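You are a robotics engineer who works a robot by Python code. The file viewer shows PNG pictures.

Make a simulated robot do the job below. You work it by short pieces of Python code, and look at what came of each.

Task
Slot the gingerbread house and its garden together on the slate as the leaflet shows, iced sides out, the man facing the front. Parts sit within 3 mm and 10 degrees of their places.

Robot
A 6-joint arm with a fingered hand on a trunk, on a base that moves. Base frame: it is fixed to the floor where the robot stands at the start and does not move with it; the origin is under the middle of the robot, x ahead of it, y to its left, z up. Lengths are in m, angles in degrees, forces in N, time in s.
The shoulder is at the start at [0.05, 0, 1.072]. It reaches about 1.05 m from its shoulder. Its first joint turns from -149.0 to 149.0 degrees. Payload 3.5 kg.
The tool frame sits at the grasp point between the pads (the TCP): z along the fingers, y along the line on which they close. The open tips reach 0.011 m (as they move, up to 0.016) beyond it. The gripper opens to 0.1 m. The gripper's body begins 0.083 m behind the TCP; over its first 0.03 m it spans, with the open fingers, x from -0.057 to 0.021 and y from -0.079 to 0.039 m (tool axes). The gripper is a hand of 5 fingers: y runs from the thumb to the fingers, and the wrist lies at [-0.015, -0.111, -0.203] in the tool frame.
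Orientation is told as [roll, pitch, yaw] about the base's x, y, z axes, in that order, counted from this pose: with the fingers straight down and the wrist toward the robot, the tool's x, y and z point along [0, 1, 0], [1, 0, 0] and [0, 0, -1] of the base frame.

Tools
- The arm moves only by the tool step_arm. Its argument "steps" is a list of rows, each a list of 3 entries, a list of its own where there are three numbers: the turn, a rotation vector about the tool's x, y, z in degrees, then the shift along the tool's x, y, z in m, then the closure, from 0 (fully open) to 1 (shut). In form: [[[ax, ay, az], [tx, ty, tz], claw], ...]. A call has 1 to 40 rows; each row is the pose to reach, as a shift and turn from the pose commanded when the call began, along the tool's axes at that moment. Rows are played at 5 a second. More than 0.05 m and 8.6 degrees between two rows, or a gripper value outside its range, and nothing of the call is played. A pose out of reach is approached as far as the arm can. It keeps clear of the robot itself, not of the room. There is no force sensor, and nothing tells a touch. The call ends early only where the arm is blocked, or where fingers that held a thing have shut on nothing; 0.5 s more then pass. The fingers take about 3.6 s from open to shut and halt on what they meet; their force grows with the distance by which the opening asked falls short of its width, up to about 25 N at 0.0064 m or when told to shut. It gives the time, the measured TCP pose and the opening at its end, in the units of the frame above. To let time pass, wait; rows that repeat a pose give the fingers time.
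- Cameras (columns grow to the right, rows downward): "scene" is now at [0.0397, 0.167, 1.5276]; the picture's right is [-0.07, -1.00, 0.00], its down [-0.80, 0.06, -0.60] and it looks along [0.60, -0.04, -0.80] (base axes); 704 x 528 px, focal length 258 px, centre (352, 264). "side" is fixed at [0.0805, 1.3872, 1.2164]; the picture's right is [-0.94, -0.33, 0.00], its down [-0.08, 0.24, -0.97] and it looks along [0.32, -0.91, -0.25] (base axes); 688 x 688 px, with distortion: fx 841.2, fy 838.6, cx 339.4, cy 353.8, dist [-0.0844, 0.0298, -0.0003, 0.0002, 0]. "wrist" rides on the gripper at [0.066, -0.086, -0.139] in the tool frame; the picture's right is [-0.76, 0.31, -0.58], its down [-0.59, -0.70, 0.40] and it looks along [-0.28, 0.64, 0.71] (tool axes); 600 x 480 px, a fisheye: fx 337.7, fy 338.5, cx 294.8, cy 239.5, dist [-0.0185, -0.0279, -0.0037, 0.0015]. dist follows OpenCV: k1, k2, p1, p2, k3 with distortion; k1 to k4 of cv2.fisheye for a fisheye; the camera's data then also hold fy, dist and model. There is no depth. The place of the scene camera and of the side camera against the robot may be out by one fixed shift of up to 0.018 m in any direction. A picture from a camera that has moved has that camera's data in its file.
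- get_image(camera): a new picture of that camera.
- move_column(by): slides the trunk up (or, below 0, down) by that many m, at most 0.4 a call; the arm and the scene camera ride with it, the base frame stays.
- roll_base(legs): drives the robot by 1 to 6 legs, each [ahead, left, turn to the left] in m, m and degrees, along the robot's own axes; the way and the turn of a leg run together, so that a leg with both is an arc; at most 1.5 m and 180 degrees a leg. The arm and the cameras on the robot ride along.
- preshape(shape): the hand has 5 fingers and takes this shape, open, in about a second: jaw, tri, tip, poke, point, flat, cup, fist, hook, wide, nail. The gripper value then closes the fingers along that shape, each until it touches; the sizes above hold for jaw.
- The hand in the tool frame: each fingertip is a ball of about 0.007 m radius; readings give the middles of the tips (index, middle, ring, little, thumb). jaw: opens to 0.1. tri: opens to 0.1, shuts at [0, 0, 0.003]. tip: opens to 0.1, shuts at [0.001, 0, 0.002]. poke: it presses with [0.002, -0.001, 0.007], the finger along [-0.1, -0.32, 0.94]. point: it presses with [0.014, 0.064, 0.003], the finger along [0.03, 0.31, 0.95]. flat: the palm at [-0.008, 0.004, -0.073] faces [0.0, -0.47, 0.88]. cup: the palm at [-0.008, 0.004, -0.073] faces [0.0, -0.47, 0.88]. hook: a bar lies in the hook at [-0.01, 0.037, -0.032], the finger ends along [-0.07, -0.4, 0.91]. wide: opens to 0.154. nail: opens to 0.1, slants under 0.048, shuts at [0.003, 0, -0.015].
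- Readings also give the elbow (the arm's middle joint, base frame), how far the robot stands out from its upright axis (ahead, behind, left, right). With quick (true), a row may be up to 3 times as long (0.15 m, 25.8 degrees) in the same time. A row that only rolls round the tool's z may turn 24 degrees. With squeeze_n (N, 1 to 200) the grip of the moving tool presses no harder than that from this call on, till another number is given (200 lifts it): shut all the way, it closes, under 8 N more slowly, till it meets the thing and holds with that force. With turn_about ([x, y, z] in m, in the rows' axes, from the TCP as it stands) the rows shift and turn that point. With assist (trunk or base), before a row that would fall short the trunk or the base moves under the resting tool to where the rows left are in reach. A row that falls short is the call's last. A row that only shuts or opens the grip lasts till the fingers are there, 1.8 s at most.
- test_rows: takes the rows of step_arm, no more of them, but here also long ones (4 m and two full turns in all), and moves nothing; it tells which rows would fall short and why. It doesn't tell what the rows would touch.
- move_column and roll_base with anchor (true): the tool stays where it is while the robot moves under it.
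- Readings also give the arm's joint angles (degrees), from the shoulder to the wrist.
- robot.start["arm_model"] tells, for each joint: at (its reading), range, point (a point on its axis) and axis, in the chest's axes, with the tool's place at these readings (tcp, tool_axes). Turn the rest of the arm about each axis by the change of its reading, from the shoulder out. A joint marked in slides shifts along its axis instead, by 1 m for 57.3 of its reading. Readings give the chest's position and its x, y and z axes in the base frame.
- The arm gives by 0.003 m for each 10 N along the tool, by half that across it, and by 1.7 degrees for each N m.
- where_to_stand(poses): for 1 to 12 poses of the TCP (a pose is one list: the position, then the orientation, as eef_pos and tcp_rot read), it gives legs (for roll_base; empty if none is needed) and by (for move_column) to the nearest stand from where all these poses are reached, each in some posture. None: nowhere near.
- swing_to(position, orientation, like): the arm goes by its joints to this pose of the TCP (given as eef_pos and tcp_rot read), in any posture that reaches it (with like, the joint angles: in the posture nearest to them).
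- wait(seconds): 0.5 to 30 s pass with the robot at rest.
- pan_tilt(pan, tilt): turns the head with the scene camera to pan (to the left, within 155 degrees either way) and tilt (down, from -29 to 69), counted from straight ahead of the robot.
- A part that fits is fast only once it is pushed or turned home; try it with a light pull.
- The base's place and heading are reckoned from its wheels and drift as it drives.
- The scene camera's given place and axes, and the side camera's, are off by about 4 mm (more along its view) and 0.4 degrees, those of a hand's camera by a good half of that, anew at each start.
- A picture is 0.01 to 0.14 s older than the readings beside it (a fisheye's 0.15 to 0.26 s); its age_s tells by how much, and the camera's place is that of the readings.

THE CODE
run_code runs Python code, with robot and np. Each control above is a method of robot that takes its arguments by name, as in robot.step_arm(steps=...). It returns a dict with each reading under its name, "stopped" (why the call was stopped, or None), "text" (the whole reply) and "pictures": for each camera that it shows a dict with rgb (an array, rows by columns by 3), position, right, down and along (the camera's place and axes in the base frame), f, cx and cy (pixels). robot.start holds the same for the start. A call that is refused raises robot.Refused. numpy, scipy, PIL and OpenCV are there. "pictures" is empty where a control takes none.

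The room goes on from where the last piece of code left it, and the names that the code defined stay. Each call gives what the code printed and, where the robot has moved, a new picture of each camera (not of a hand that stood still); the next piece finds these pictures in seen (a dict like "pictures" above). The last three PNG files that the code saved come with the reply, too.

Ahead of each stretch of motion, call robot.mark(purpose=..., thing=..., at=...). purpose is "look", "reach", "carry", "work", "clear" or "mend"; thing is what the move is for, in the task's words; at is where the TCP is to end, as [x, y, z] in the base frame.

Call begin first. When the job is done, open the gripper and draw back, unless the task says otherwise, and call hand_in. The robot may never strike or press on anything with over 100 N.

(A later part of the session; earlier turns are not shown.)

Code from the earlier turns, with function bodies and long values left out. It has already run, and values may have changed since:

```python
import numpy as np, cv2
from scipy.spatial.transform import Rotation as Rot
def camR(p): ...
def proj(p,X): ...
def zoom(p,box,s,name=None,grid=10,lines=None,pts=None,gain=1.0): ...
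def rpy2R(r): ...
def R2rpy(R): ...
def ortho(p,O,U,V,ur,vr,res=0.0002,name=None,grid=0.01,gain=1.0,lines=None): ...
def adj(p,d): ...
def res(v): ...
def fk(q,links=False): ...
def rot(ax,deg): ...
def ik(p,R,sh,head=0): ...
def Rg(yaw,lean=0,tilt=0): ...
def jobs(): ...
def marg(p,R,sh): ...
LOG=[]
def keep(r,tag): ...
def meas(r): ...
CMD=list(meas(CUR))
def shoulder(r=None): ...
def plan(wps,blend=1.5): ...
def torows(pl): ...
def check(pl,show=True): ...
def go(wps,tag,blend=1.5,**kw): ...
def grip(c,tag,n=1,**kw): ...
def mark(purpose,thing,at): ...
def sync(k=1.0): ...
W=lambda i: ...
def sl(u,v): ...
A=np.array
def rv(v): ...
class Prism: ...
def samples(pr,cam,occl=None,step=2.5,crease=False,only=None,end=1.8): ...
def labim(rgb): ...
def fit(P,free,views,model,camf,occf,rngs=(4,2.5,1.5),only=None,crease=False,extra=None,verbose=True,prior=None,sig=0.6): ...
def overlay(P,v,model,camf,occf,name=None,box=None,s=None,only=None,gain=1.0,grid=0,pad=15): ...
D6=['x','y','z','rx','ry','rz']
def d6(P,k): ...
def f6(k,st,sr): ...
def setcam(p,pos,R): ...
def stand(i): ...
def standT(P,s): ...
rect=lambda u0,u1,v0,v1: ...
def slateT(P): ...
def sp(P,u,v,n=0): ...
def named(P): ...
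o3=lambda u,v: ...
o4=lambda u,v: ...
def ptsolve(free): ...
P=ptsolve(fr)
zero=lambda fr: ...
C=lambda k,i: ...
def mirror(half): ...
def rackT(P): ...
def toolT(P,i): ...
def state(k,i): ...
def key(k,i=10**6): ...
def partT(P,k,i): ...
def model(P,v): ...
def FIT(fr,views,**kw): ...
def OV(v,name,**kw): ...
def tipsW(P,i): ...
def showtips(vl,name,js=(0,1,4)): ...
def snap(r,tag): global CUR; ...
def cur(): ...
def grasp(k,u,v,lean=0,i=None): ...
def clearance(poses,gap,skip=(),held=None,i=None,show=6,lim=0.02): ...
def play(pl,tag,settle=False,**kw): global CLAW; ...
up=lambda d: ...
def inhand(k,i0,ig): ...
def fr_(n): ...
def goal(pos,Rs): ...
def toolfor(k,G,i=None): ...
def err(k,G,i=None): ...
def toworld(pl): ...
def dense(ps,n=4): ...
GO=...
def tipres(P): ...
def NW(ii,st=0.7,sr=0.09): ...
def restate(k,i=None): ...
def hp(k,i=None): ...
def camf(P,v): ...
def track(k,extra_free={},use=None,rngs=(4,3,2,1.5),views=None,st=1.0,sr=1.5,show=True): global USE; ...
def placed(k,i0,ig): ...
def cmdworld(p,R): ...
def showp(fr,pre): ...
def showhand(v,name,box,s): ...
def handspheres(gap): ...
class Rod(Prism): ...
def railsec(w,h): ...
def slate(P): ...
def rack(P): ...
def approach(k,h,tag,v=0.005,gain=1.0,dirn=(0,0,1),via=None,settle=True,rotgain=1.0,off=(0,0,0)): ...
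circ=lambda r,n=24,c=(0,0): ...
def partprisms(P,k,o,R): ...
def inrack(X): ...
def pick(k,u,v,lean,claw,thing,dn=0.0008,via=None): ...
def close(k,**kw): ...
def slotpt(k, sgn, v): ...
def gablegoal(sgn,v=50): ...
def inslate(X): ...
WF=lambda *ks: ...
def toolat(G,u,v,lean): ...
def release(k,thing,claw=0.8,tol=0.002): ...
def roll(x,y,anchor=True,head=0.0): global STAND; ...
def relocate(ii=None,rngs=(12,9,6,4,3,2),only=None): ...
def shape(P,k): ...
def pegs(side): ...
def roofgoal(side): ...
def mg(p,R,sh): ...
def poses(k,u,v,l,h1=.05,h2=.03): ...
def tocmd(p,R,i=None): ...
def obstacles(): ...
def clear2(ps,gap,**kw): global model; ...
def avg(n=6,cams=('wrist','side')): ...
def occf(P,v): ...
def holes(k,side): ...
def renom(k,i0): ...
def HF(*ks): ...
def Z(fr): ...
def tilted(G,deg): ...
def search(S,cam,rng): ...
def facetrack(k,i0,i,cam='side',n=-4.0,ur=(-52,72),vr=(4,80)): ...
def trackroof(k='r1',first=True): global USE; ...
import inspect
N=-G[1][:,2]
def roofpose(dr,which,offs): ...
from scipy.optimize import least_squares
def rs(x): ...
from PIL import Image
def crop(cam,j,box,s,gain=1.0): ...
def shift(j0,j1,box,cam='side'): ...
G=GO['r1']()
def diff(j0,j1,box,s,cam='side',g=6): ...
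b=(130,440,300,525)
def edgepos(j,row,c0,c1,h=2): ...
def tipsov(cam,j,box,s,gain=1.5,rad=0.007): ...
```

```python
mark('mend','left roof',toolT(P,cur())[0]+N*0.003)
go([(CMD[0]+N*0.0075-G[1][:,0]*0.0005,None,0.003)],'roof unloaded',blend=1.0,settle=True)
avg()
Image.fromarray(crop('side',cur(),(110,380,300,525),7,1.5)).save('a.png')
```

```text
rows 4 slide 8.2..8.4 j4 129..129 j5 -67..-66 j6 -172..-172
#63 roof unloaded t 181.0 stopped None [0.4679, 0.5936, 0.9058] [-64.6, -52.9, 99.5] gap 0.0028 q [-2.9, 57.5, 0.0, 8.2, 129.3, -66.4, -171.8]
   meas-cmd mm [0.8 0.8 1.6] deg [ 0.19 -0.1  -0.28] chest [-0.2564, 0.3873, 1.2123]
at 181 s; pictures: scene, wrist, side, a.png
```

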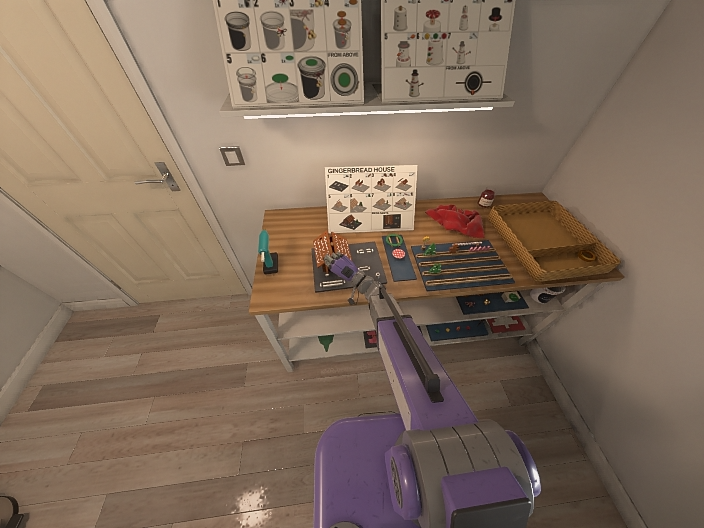

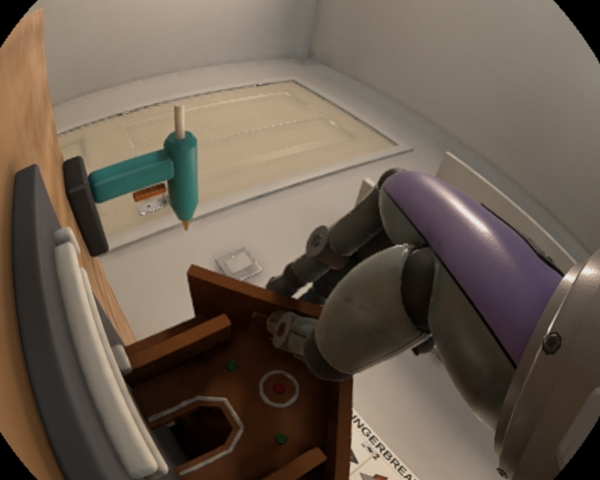

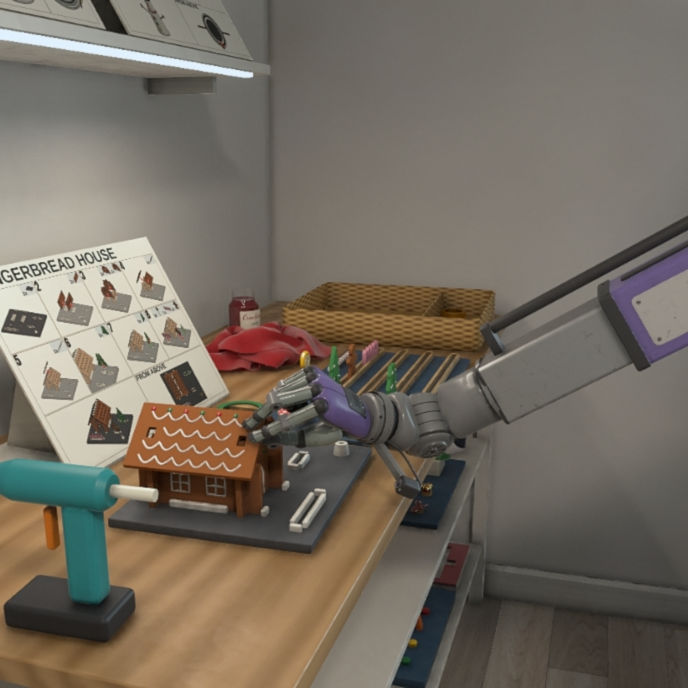

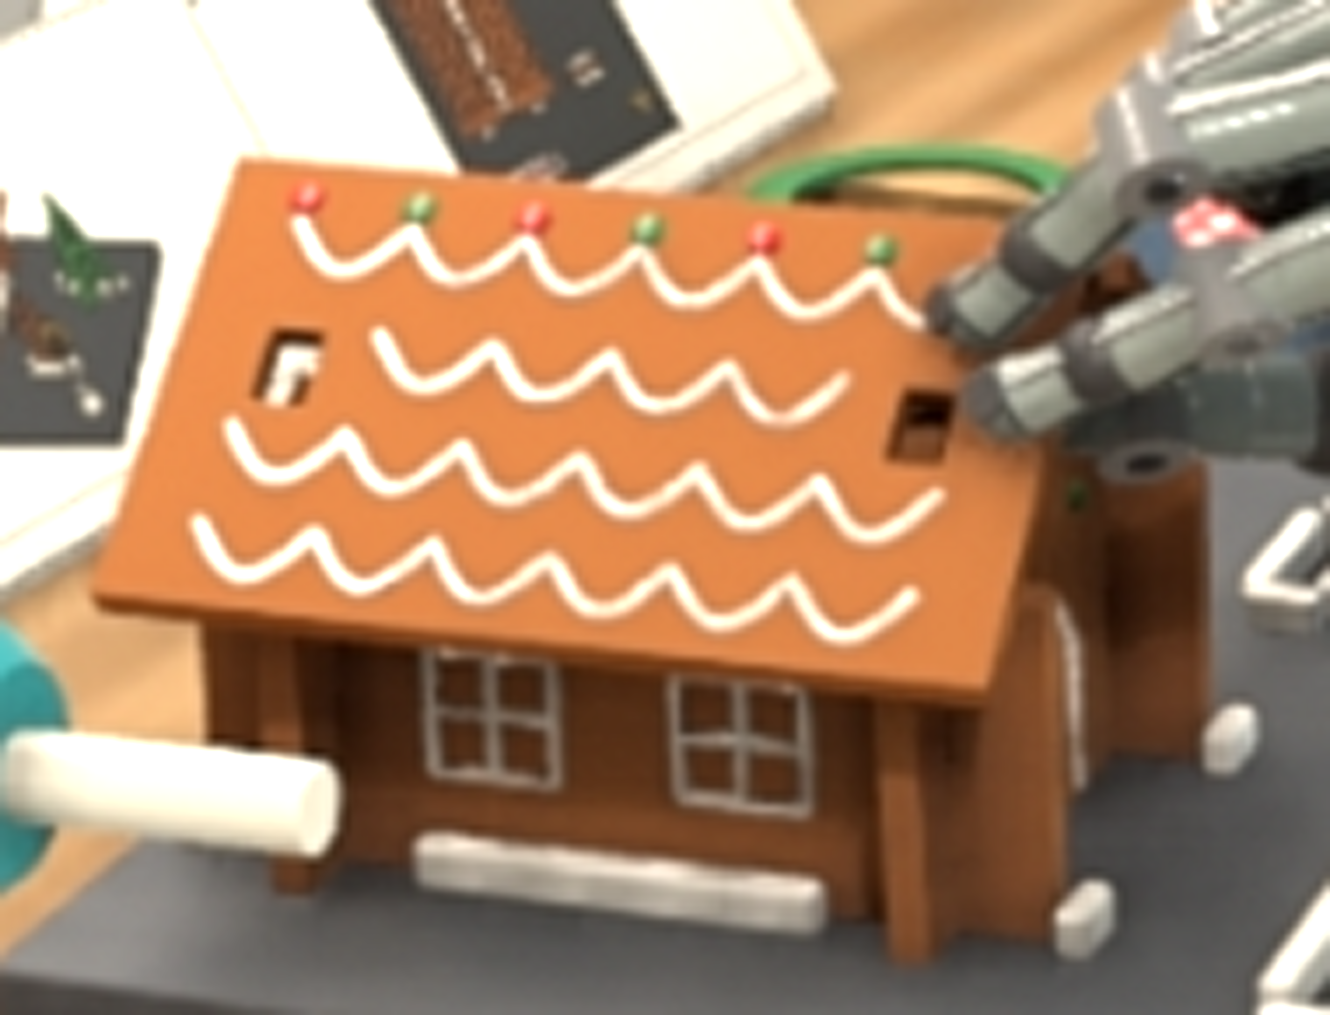

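```python
def initroof(px):
    k='r1';i=cur();restate(k);ks=[key(k)+'.'+a for a in D6];t,Rt=toolT(P,i)
    Xs=[(74.5,83.5,-3.4),(74.5,0,-3.4),(-74.5,0,-3.4),(-54,44.7,-3.4)]
    def rs(x):
        for a,v in zip(ks,x):P[a]=v
        o,R=partT(P,k,i);return np.r_[np.concatenate([proj(camf(P,('side',i)),(o+R@A(X)/1000)[None])[0]-(A(uv)/7+[109.5,379.5]) for X,uv in zip(Xs,px)]),(R.T@(t-o)*1000-[-67.2,56.1,-0.5])]
    s=least_squares(rs,np.zeros(6));print(np.round(rs(s.x),1))
initroof([(240,157),(95,596),(988,690),(922,428)])
i=cur()
for q in('gF','gB','w1','w2','r2'): placed(q,i,i)
trackroof()
USE=['S','w1','w2','gB','gF','r2','r1']
fr={**NW([i],1,0.1)}
for q in('gF','gB'): fr.update({key(q)+'.z':0.8,key(q)+'.rx':0.6,key(q)+'.ry':0.4})
for q in('w1','w2','r2'): fr.update({key(q)+'.x':0.8})
s=FIT(fr,[('wrist',i),('side',i)],only=USE[:-1],rngs=(2,1.5,1.5),crease=0.3,verbose='s');USE=None
print({k:(round(P[k],2),round(s[k],2)) for k in fr})
trackroof();print(CUR['fingertips'])
for row in(487,495,503,511): print('gF',row,[edgepos(j,row,231,247).tolist() for j in(60,61,62,63)])
for row in(478,482): print('gB',row,[edgepos(j,row,143,158,1).tolist() for j in(60,61,62,63)])
```

```text
[-0.1 -0.3 -0.   0.4 -0.3 -0.3  0.  -0.6  0.4  0.5 -0.4]
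   ecc 0.963 shift mm [2.16 3.02 0.  ]
   ecc 0.964 shift mm [0.08 0.12 0.  ]
{('wrist', 63): (861, 0.29), ('side', 63): (750, 0.26)}
   pattern rms px 0.03 sd [0.1  0.09 0.12 0.09 0.08 0.07] nw [-0.8   0.45  0.26 -0.15  0.27  0.16]
r1 63 TCP in part mm [-67.71  55.54  -1.94] part turn in hand [ -2.29   2.62 -63.25]
r1 off (along,up,normal) mm [ -0.86   0.13 -15.21] deg [ 0.65  2.58 -1.01]
    front hole - peg foot (along, upslope, inward) mm [  0.23   1.03 -12.24]
    rear hole - peg foot (along, upslope, inward) mm [ -0.03  -0.76 -17.19]
{('wrist', 63): (748, 0.33), ('side', 63): (536, 0.26)}
{'nw63.x': (-1.51, np.float64(0.15)), 'nw63.y': (0.01, np.float64(0.21)), 'nw63.z': (0.36, np.float64(0.08)), 'nw63.rx': (-0.23, np.float64(0.03)), 'nw63.ry': (0.21, np.float64(0.04)), 'nw63.rz': (0.08, np.float64(0.08)), 'gF@63.z': (-0.37, np.float64(0.26)), 'gF@63.rx': (0.63, np.float64(0.28)), 'gF@63.ry': (-0.3, np.float64(0.24)), 'gB@63.z': (-0.3, np.float64(0.45)), 'gB@63.rx': (0.13, np.float64(0.43)), 'gB@63.ry': (-0.08, np.float64(0.36)), 'w1@63.x': (-0.01, np.float64(0.2)), 'w2@63.x': (0.43, np.float64(0.14)), 'r2@63.x': (2.54, np.float64(0.29))}
   ecc 0.964 shift mm [0.93 0.63 0.  ]
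   ecc 0.964 shift mm [0.05 0.11 0.  ]
{('wrist', 63): (873, 0.33), ('side', 63): (749, 0.25)}
   pattern rms px 0.03 sd [0.1  0.09 0.12 0.09 0.08 0.07] nw [-1.51 -0.14  0.37 -0.18  0.23  0.12]
r1 63 TCP in part mm [-68.44  56.13  -1.54] part turn in hand [ -2.26   2.57 -63.29]
r1 off (along,up,normal) mm [ -1.31   0.05 -15.39] deg [ 0.66  2.55 -1.  ]
    front hole - peg foot (along, upslope, inward) mm [ -0.44   0.94 -12.45]
    rear hole - peg foot (along, upslope, inward) mm [ -0.29  -0.83 -17.35]
[[0.0082, 0.0058, 0.0022], [-0.0106, 0.0061, 0.0035], [-0.0225, -0.0201, -0.0545], [-0.0316, -0.0172, -0.0632], [-0.0007, -0.0101, 0.0032]]
gF 487 [[235.33, 241.39], [234.74, 240.57], [234.49, 240.54], [234.71, 240.56]]
gF 495 [[235.49, 241.46], [235.22, 240.77], [234.77, 240.57], [235.3, 241.21]]
gF 503 [[235.84, 241.46], [235.45, 241.45], [235.32, 241.34], [235.71, 241.49]]
gF 511 [[236.24, 241.88], [235.78, 241.45], [235.58, 241.46], [236.32, 242.22]]
gB 478 [[147.19, 152.5], [147.06, 152.4], [146.54, 151.89], [146.54, 151.87]]
gB 482 [[147.21, 152.68], [147.27, 152.6], [146.81, 152.57], [146.76, 152.49]]
at 181 s; pictures: a.png, b.png
```

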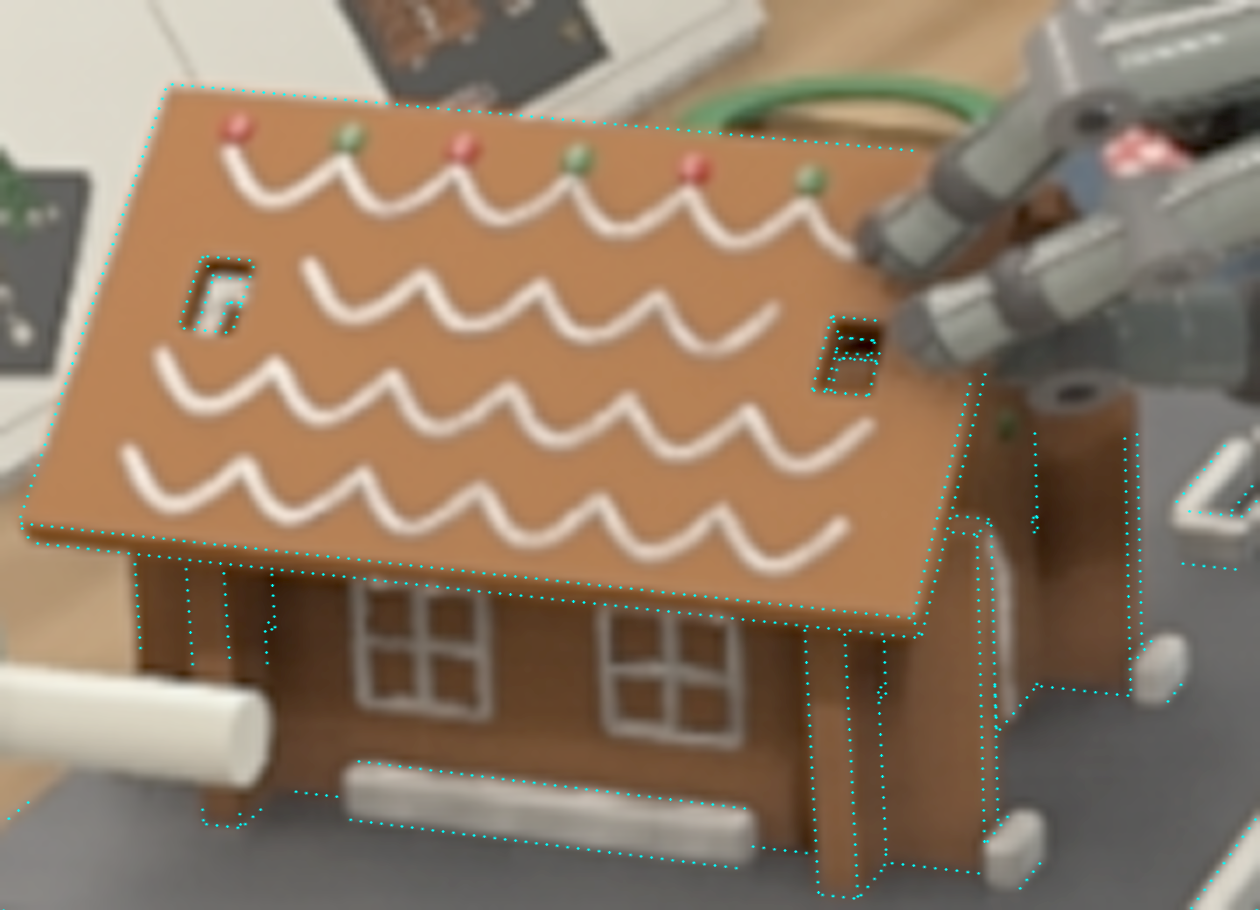

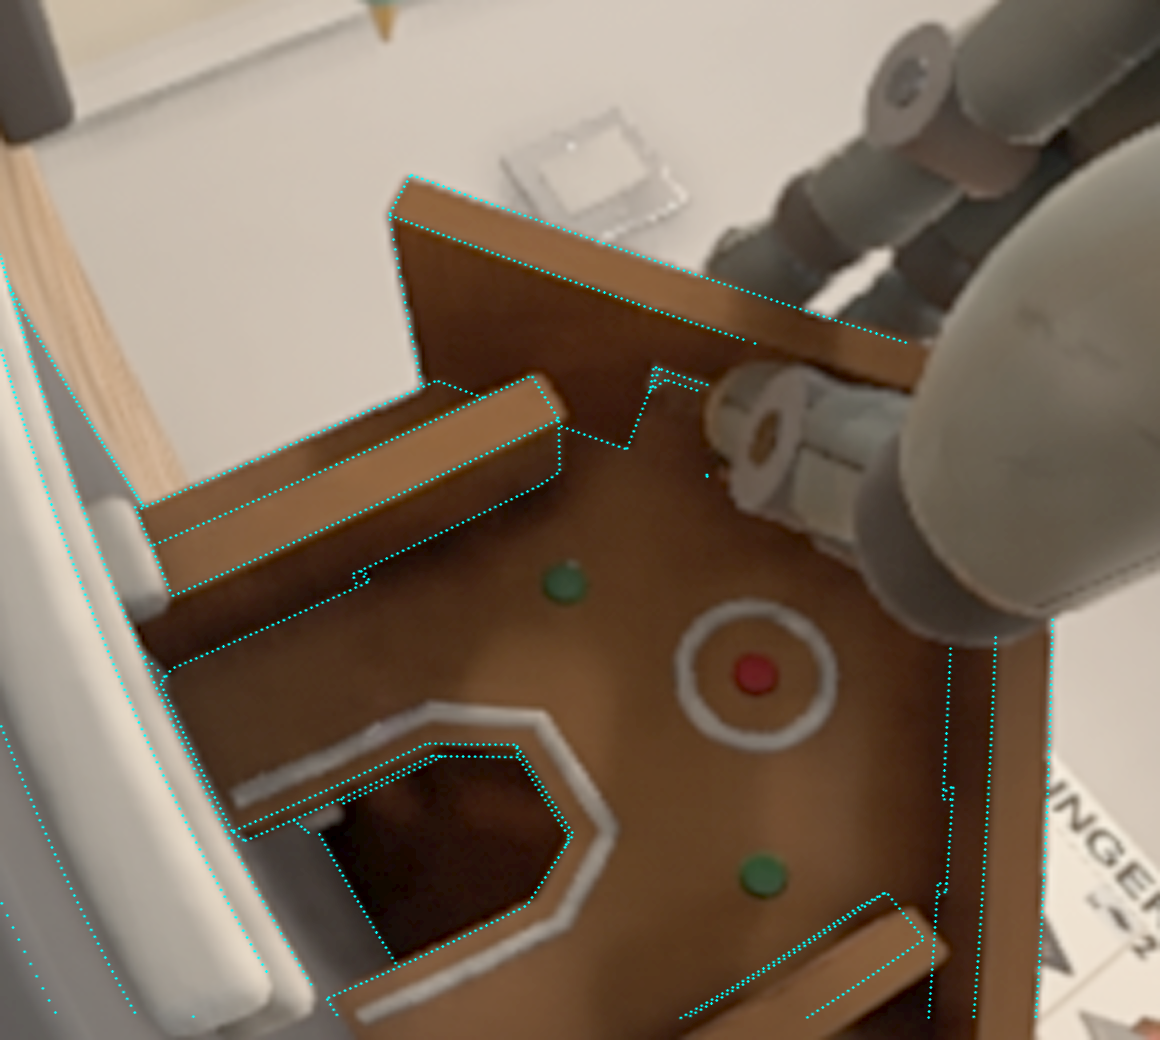

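```python
P[key('r2')+'.x']=0.
def handmove(dr,dt):
    G=GO['r1']();t,Rt=toolT(P,cur())
    return tocmd(t+G[1]@A(dt,float)/1000,Rot.from_rotvec(G[1]@np.radians(A(dr,float))).as_matrix()@Rt)
pe,Re=handmove((-5.4,-17.1,1),(0,0,-2));print(np.round(ik(pe,Re,*shoulder()),1));clear2(toworld([(pe,Re),(pe-N*0.014,Re)]),0.007,skip=('r1',))
p1,R1=handmove((0,0,0),(0,0.3,-1.5));p2,R2=handmove((-0.6,-2,0.3),(-0.4,0,-2.3))
go([(p1,R1,0.0015),(p2,R2,0.002,None,1.5)],'roof rear on peg',blend=1.0,settle=True)
avg()
Image.fromarray(crop('side',cur(),(110,380,300,525),7,1.5)).save('a.png')
```

```text
[  -7.5   60.4    0.     5.1  132.4  -43.7 -171.2]
clearance mm: ['finger-gF 3.3 @1', 'thumb-gF 3.7 @1', 'rest-r2 14.3 @1', 'thumb-r2 16.4 @0', 'thumb-w2 16.6 @1', 'finger-r2 19.7 @1']
rows 4 slide 7.7..8.2 j4 129..130 j5 -66..-64 j6 -172..-172
#64 roof rear on peg t 182.8 stopped None [0.4674, 0.5951, 0.9074] [-62.6, -52.2, 96.7] gap 0.0029 q [-3.5, 57.8, 0.0, 7.7, 129.7, -64.0, -171.9]
   meas-cmd mm [0.9 0.9 1.5] deg [ 0.07 -0.23  0.05] chest [-0.2564, 0.3873, 1.2123]
at 183 s; pictures: scene, wrist, side, a.png
```

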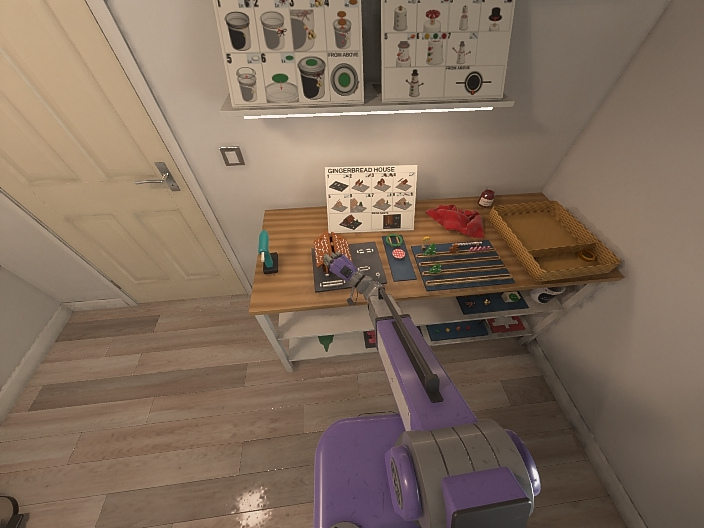

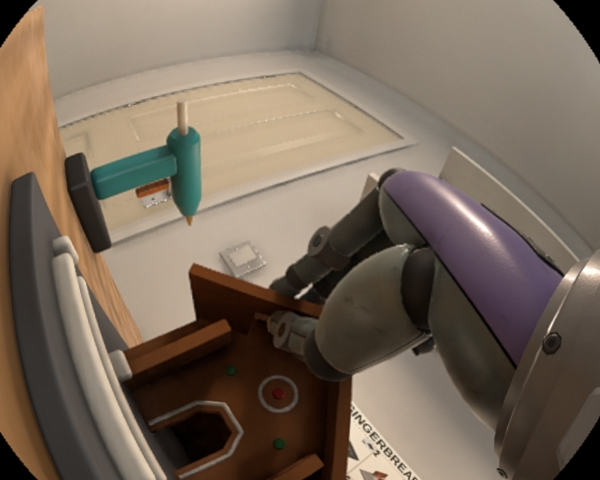

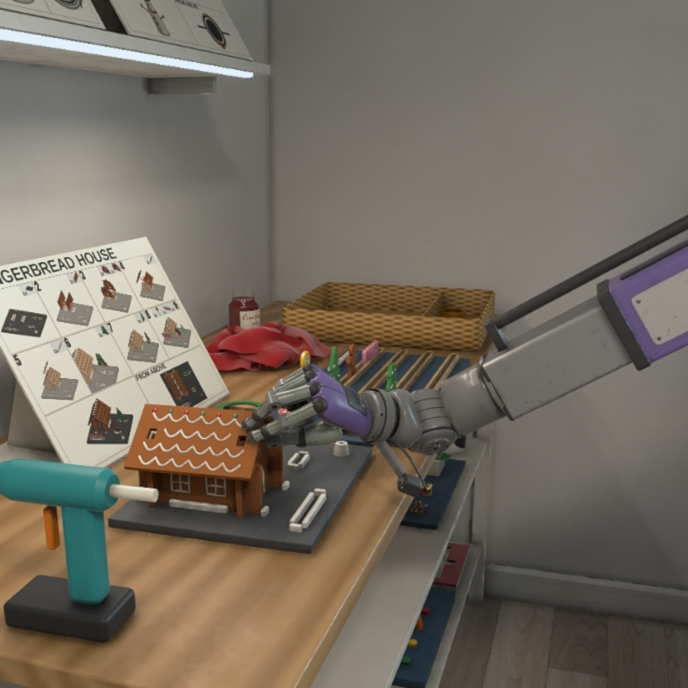

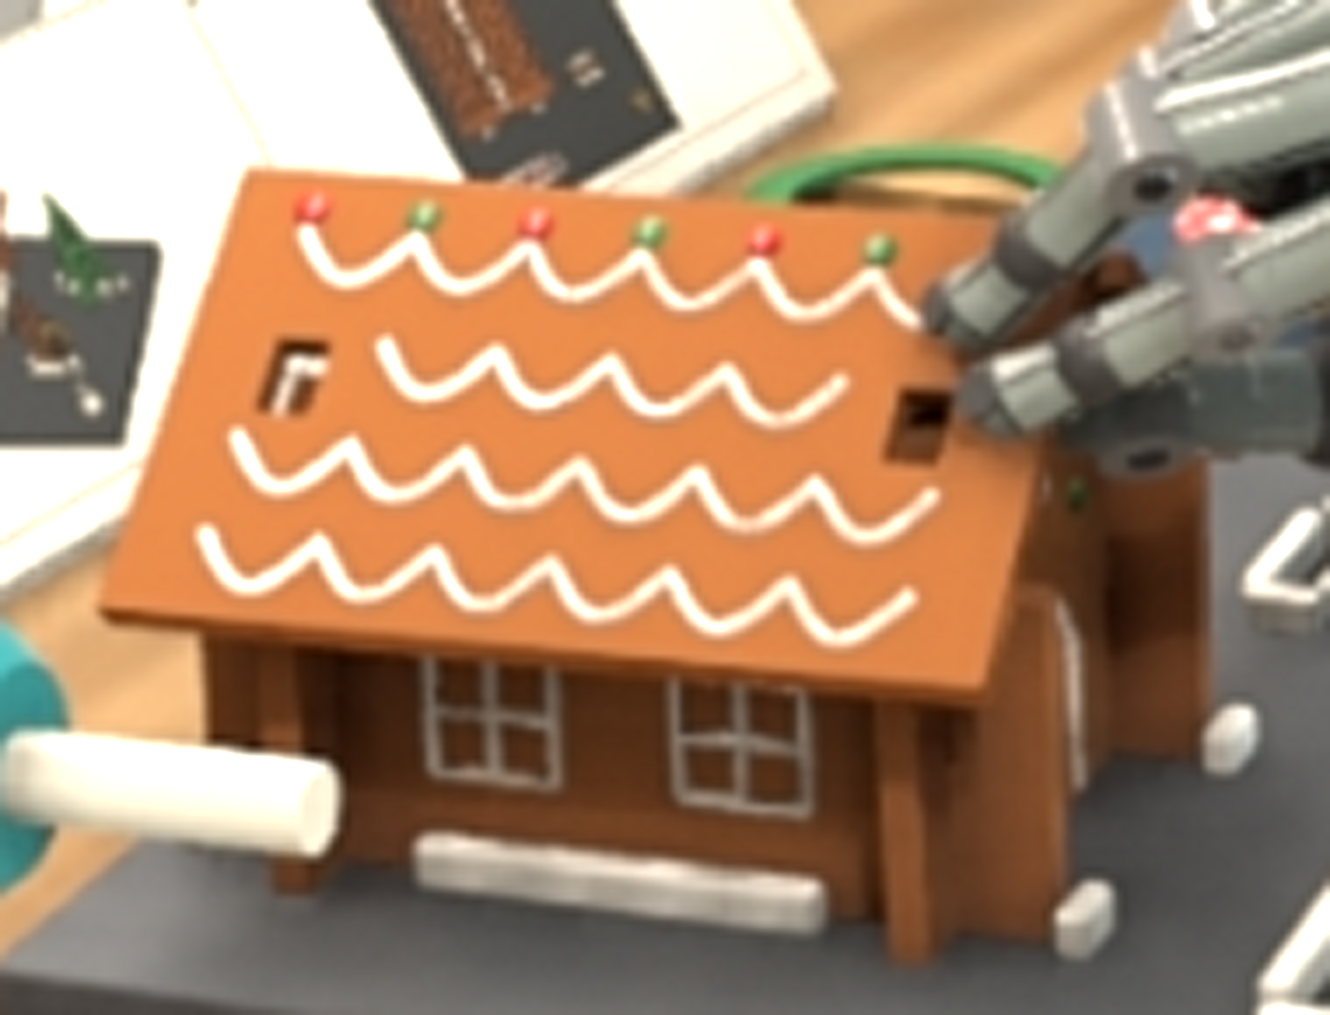

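```python
initroof([(247,170),(101,608),(985,690),(918,427)])
trackroof();print(CUR['fingertips'])
for row in(487,495,503,511): print('gF',row,[edgepos(j,row,231,247).tolist() for j in(60,62,63,64)])
Image.fromarray(np.hstack([crop('wrist',j,(235,290,295,350),7,2.8) for j in(61,63,64)])).save('c.png')
```

```text
[-0.1 -0.3 -0.1  0.4 -0.4 -0.2  0.3 -0.2  0.3  0.2 -0.2]
   ecc 0.946 shift mm [1.33 2.03 0.  ]
   ecc 0.946 shift mm [0.01 0.03 0.  ]
{('wrist', 64): (928, 0.3), ('side', 64): (751, 0.24)}
   pattern rms px 0.01 sd [0.1  0.08 0.11 0.08 0.08 0.07] nw [-0.59  0.67  0.84 -0.12  0.21  0.16]
r1 64 TCP in part mm [-67.61  55.62  -1.44] part turn in hand [ -2.51   1.86 -63.06]
r1 off (along,up,normal) mm [ -1.42  -0.6  -14.59] deg [ 0.1   0.11 -0.69]
    front hole - peg foot (along, upslope, inward) mm [ -1.01   0.06 -14.37]
    rear hole - peg foot (along, upslope, inward) mm [ -0.74  -1.17 -14.66]
[[0.0082, 0.0058, 0.0022], [-0.0106, 0.0061, 0.0035], [-0.0225, -0.0201, -0.0545], [-0.0316, -0.0172, -0.0632], [-0.0007, -0.0101, 0.0032]]
gF 487 [[235.33, 241.39], [234.49, 240.54], [234.71, 240.56], [234.75, 240.54]]
gF 495 [[235.49, 241.46], [234.77, 240.57], [235.3, 241.21], [235.29, 241.24]]
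gF 503 [[235.84, 241.46], [235.32, 241.34], [235.71, 241.49], [235.69, 241.46]]
gF 511 [[236.24, 241.88], [235.58, 241.46], [236.32, 242.22], [236.3, 242.22]]
at 183 s; pictures: a.png, b.png, c.png
```

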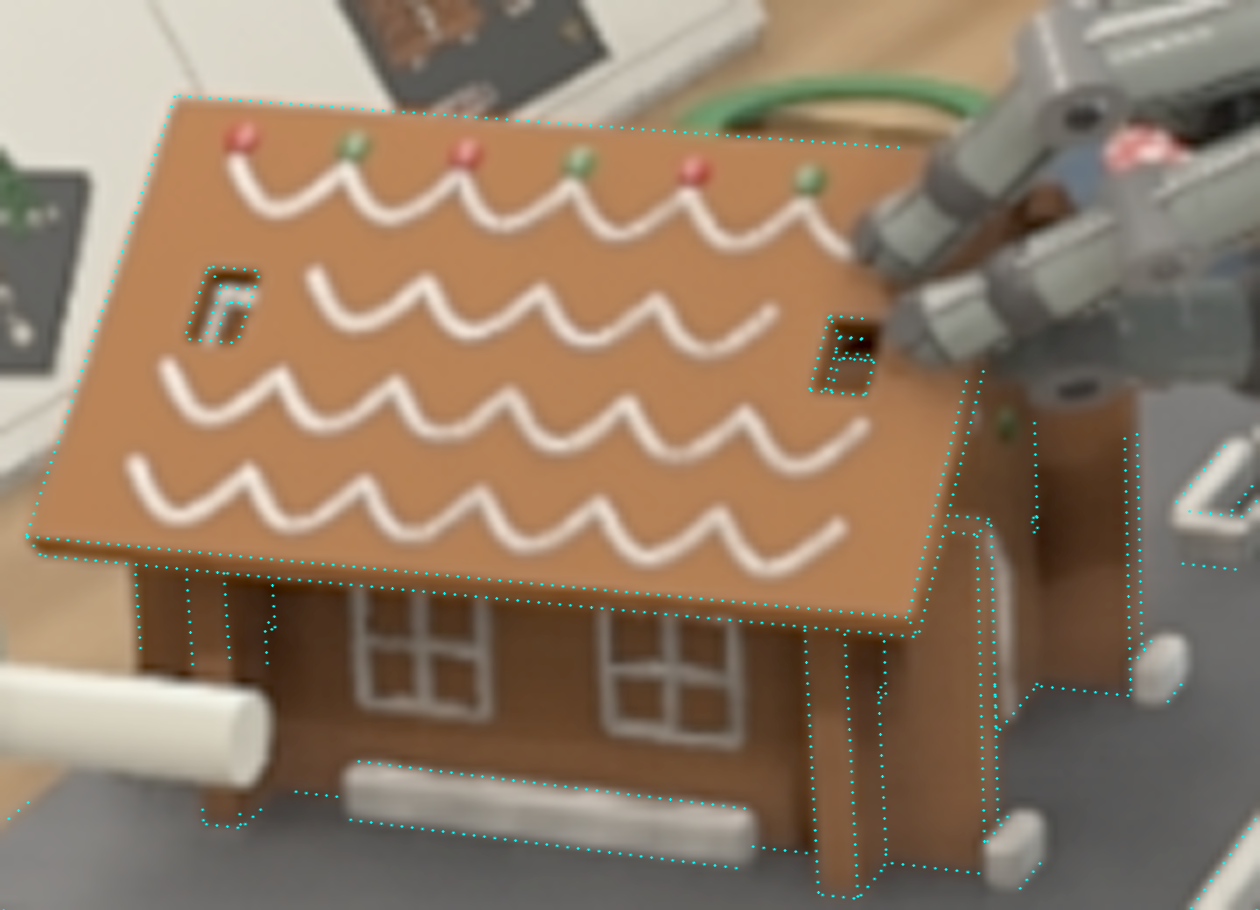

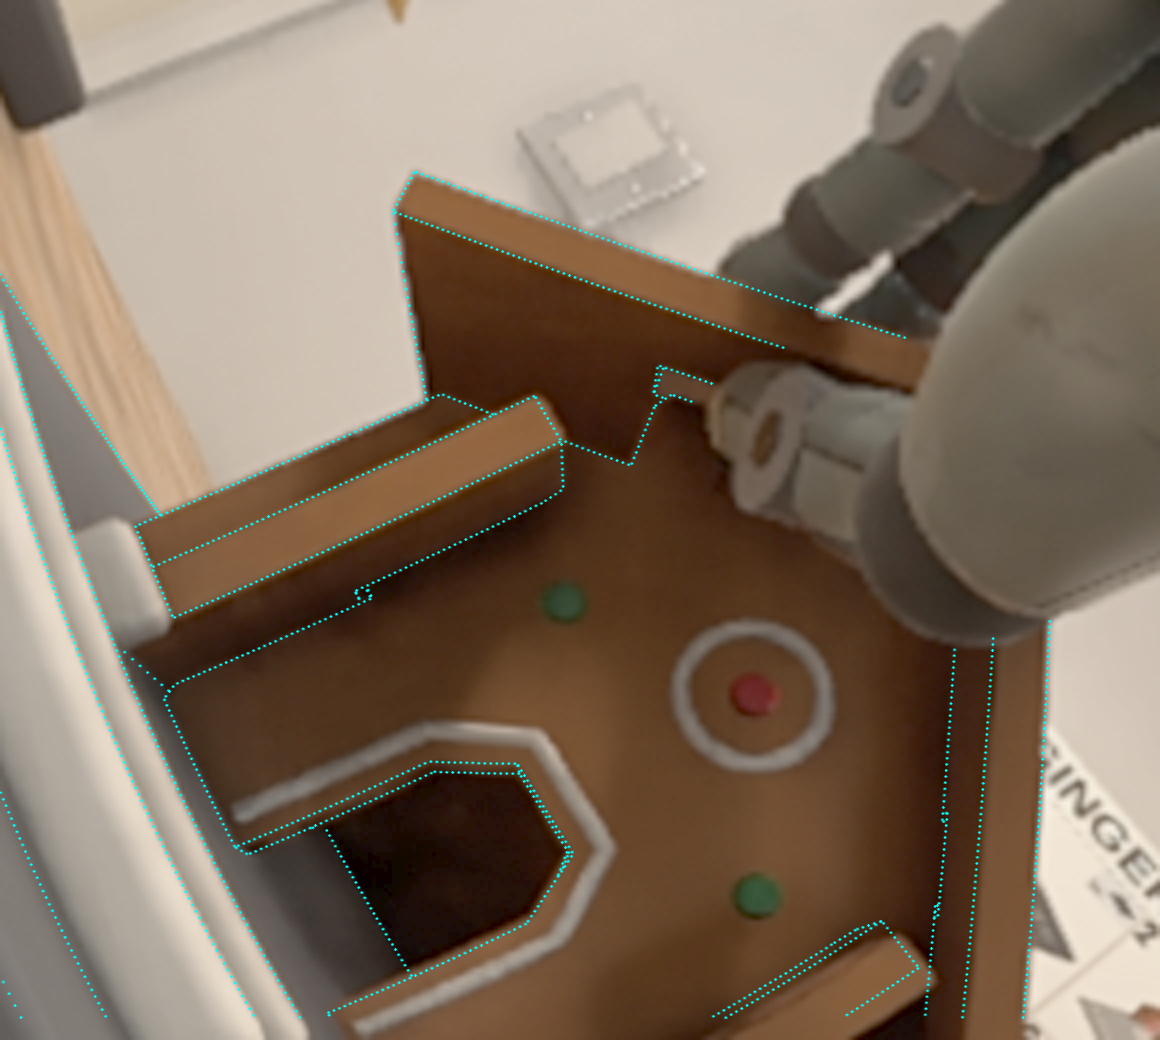

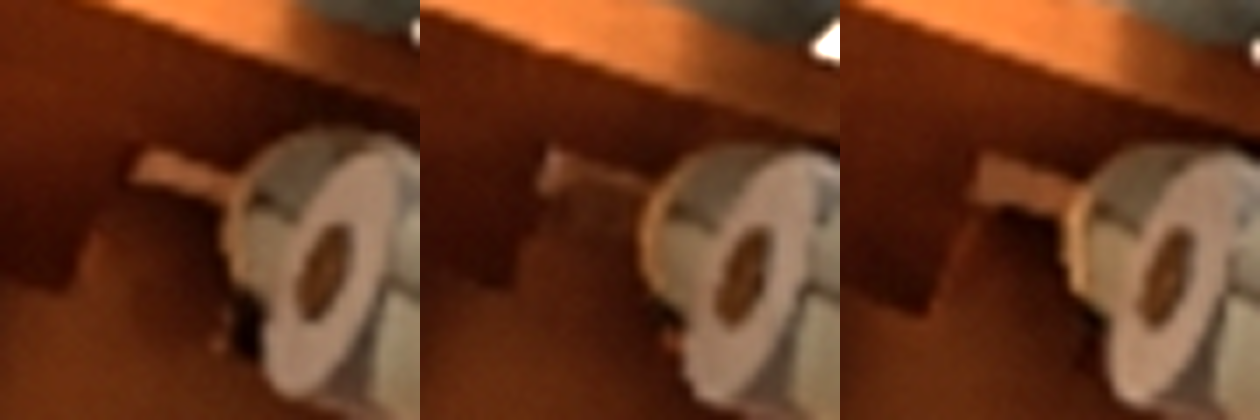

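```python
p1,R1=handmove((0,-1.0,0.2),(0.6,0.4,0));p2,R2=handmove((0,-7.5,0.3),(1.2,0.5,-0.6))
go([(p1,R1,0.0015,None,1.0),(p2,R2,0.002,None,1.7)],'roof rear down',blend=1.0,settle=True)
avg()
Image.fromarray(crop('side',cur(),(110,380,300,525),7,1.5)).save('c.png')
trackroof()
```

```text
rows 6 slide 6.5..7.6 j4 130..133 j5 -63..-55 j6 -172..-171
#65 roof rear down t 184.8 stopped None [0.4673, 0.5946, 0.9085] [-53.9, -51.4, 84.8] gap 0.002 q [-5.1, 58.6, 0.0, 6.5, 132.4, -55.5, -170.9]
   meas-cmd mm [-0.4  0.2  1.8] deg [-0.19 -0.29  0.14] chest [-0.2565, 0.3874, 1.2123]
   ecc 0.905 shift mm [9.6  1.96 0.  ]
   ecc 0.91 shift mm [0.27 0.05 0.  ]
{('wrist', 65): (862, 0.24), ('side', 65): (744, 0.25)}
   pattern rms px 0.02 sd [0.12 0.08 0.1  0.08 0.07 0.08] nw [-0.19  0.62  0.28 -0.09  0.14  0.07]
r1 65 TCP in part mm [-67.19  55.62  -1.99] part turn in hand [ -0.17   8.04 -66.87]
r1 off (along,up,normal) mm [ -4.01  -2.54 -12.74] deg [-0.83 -0.9  -4.05]
    front hole - peg foot (along, upslope, inward) mm [ -0.9    1.23 -14.2 ]
    rear hole - peg foot (along, upslope, inward) mm [ -0.91  -6.31 -12.53]
at 185 s; pictures: scene, wrist, side, c.png, a.png, b.png
```

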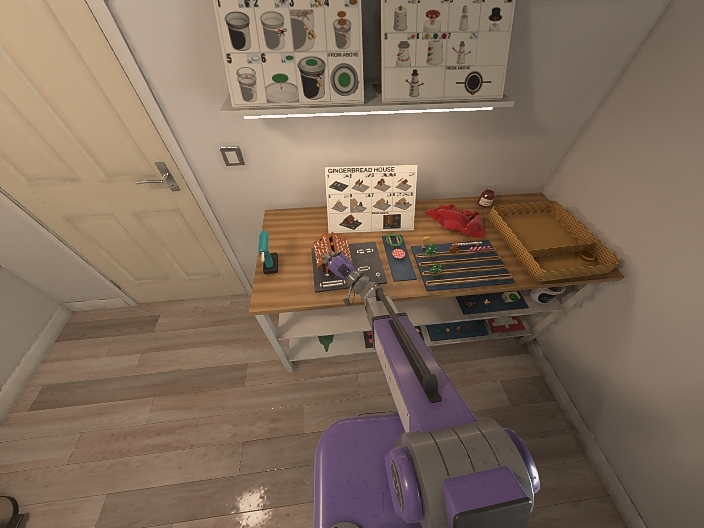

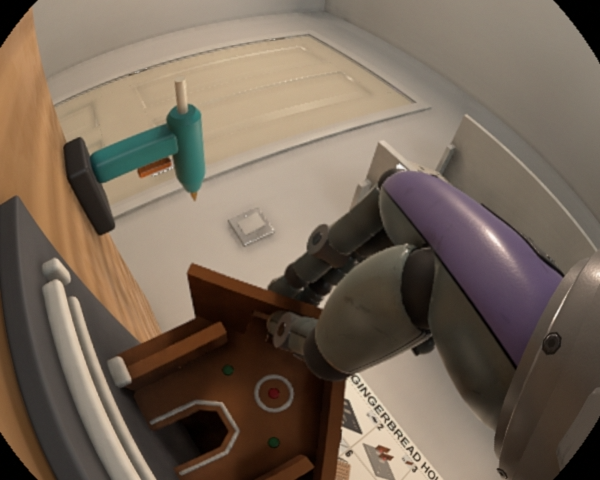

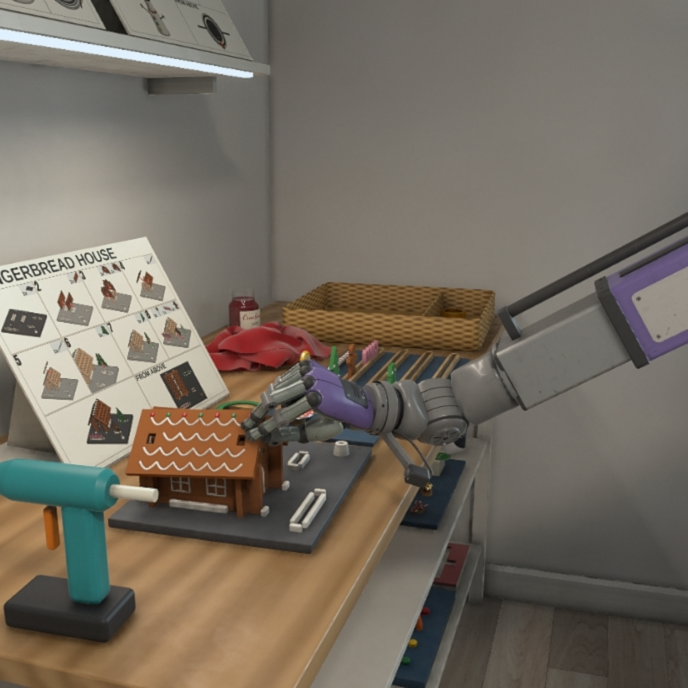

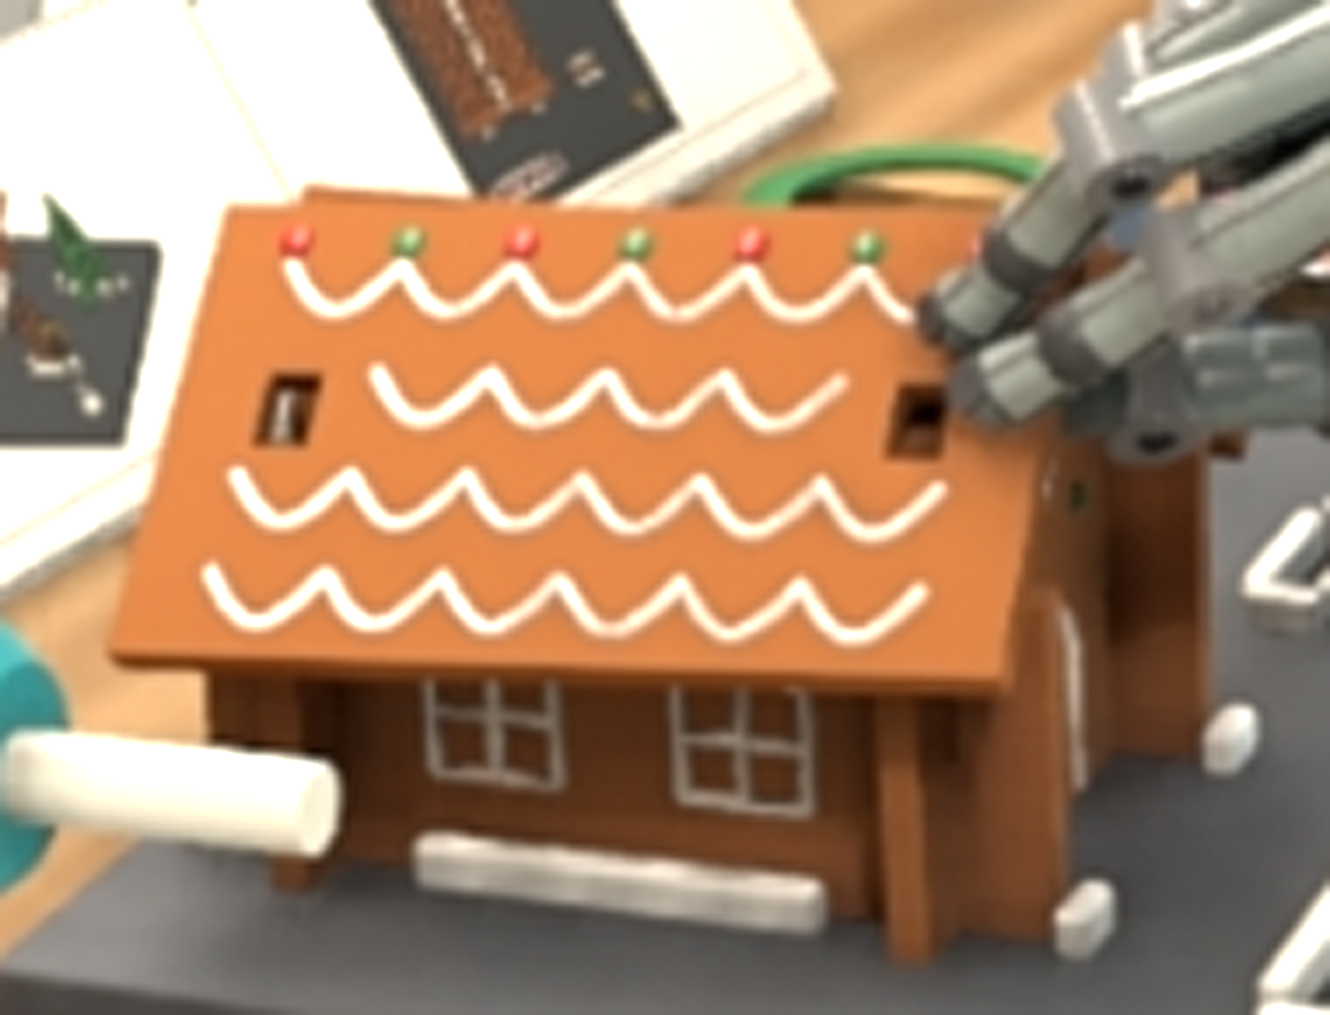

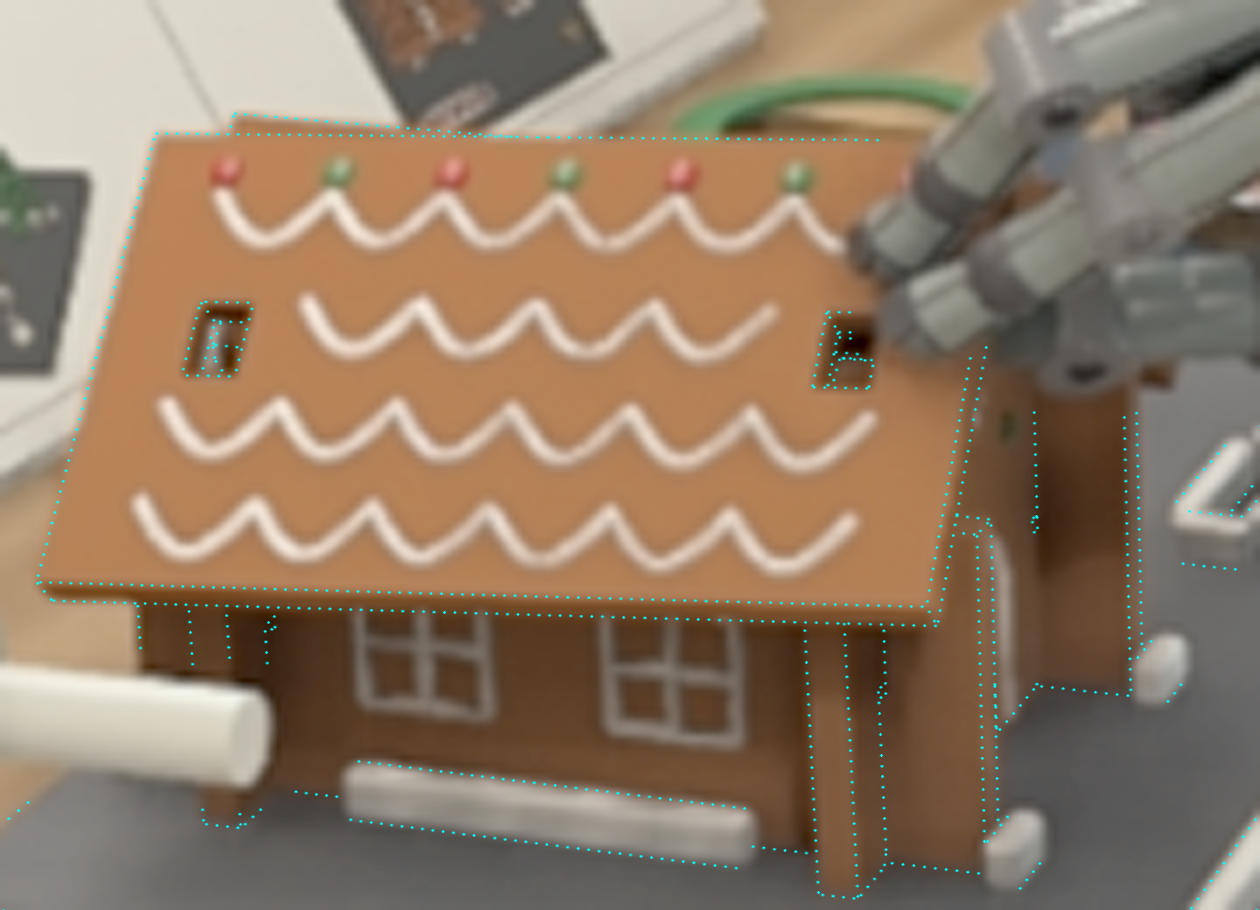

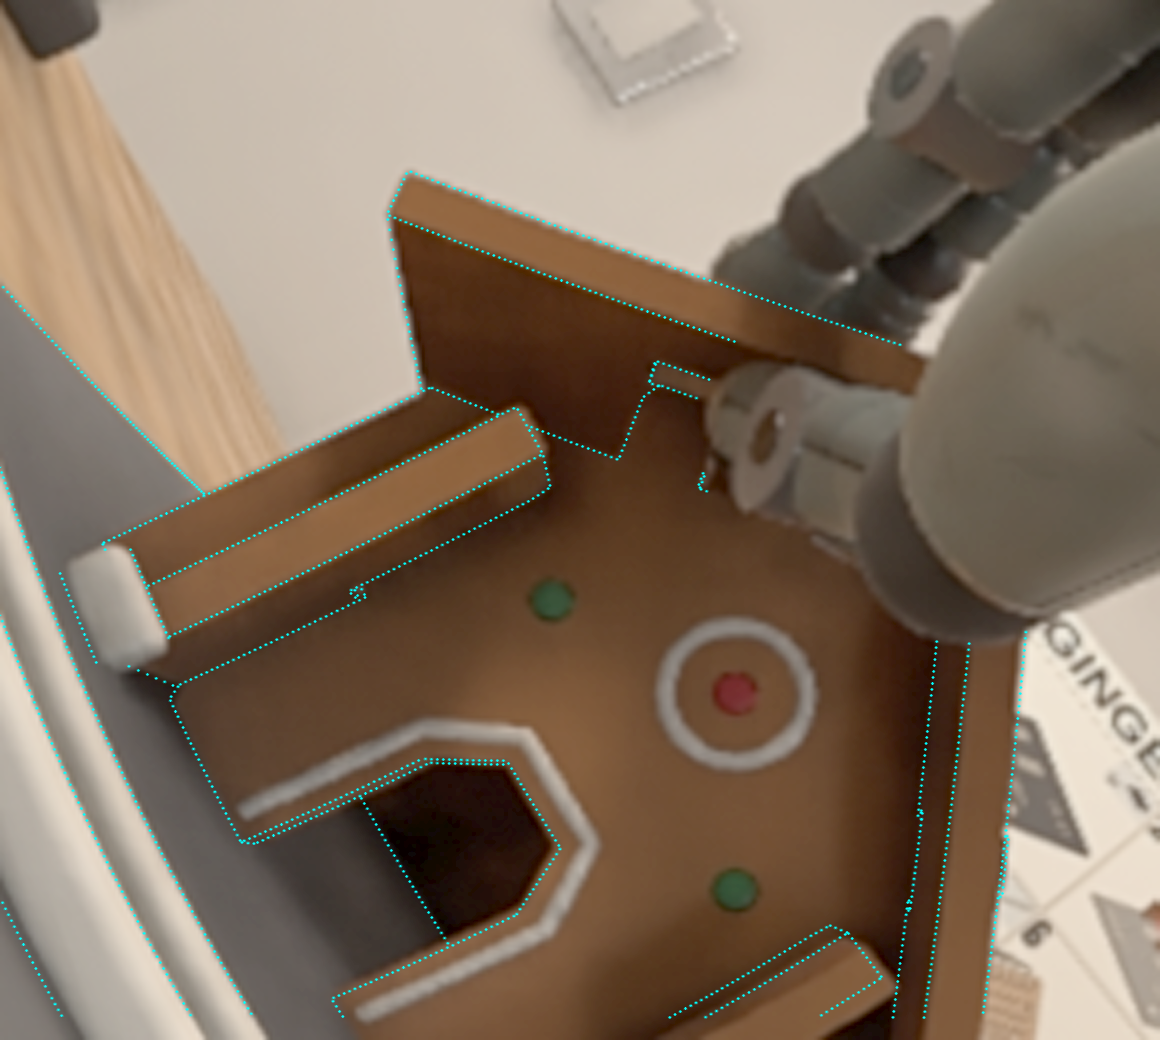

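```python
avg(12)
ims=[]
for j in(63,64,65):
    OV(('side',j),'t.png',box=(143,424,161,448),s=26,gain=1.3);ims.append(A(Image.open('t.png').convert('RGB')))
Image.fromarray(np.hstack(ims)).save('a.png')
for nm,b in {'w2 win':(168,484,230,498),'gF low':(230,500,247,520),'gF mid':(230,484,247,498),'door':(257,470,268,495)}.items():
    print(nm,[shift(64,j,b) for j in(60,63,65)])
for row in(487,495,503,511): print('gF',row,[edgepos(j,row,231,247).tolist() for j in(60,64,65)])
for row in(503,505): print('gB',row,[edgepos(j,row,145,159,0).tolist() for j in(60,64,65)])
Image.fromarray(np.vstack([diff(64,65,(130,440,300,525),7),diff(59,65,(130,440,300,525),7)])).save('b.png')
```

```text
w2 win [(0.918, array([ 0.72, -0.05])), (0.995, array([-0.03,  0.01])), (0.958, array([0.23, 0.01]))]
gF low [(0.986, array([ 0.08, -0.07])), (0.996, array([ 0.  , -0.02])), (0.996, array([ 0.05, -0.  ]))]
gF mid [(0.959, array([ 0.25, -3.91])), (0.981, array([-0.01, -1.05])), (0.972, array([ 0.03, -1.63]))]
door [(0.908, array([-0.48,  0.98])), (0.997, array([ 0.  , -0.09])), (0.989, array([ 0.1 , -0.17]))]
gF 487 [[235.33, 241.39], [234.75, 240.54], [234.83, 240.59]]
gF 495 [[235.49, 241.46], [235.29, 241.24], [235.35, 241.32]]
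gF 503 [[235.84, 241.46], [235.69, 241.46], [235.79, 241.48]]
gF 511 [[236.24, 241.88], [236.3, 242.22], [236.31, 242.23]]
gB 503 [[150.05, 154.25], [150.17, 153.19], [149.67, 153.31]]
gB 505 [[150.5, 154.31], [146.5, 153.23], [150.17, 153.33]]
at 185 s; pictures: t.png, a.png, b.png
```

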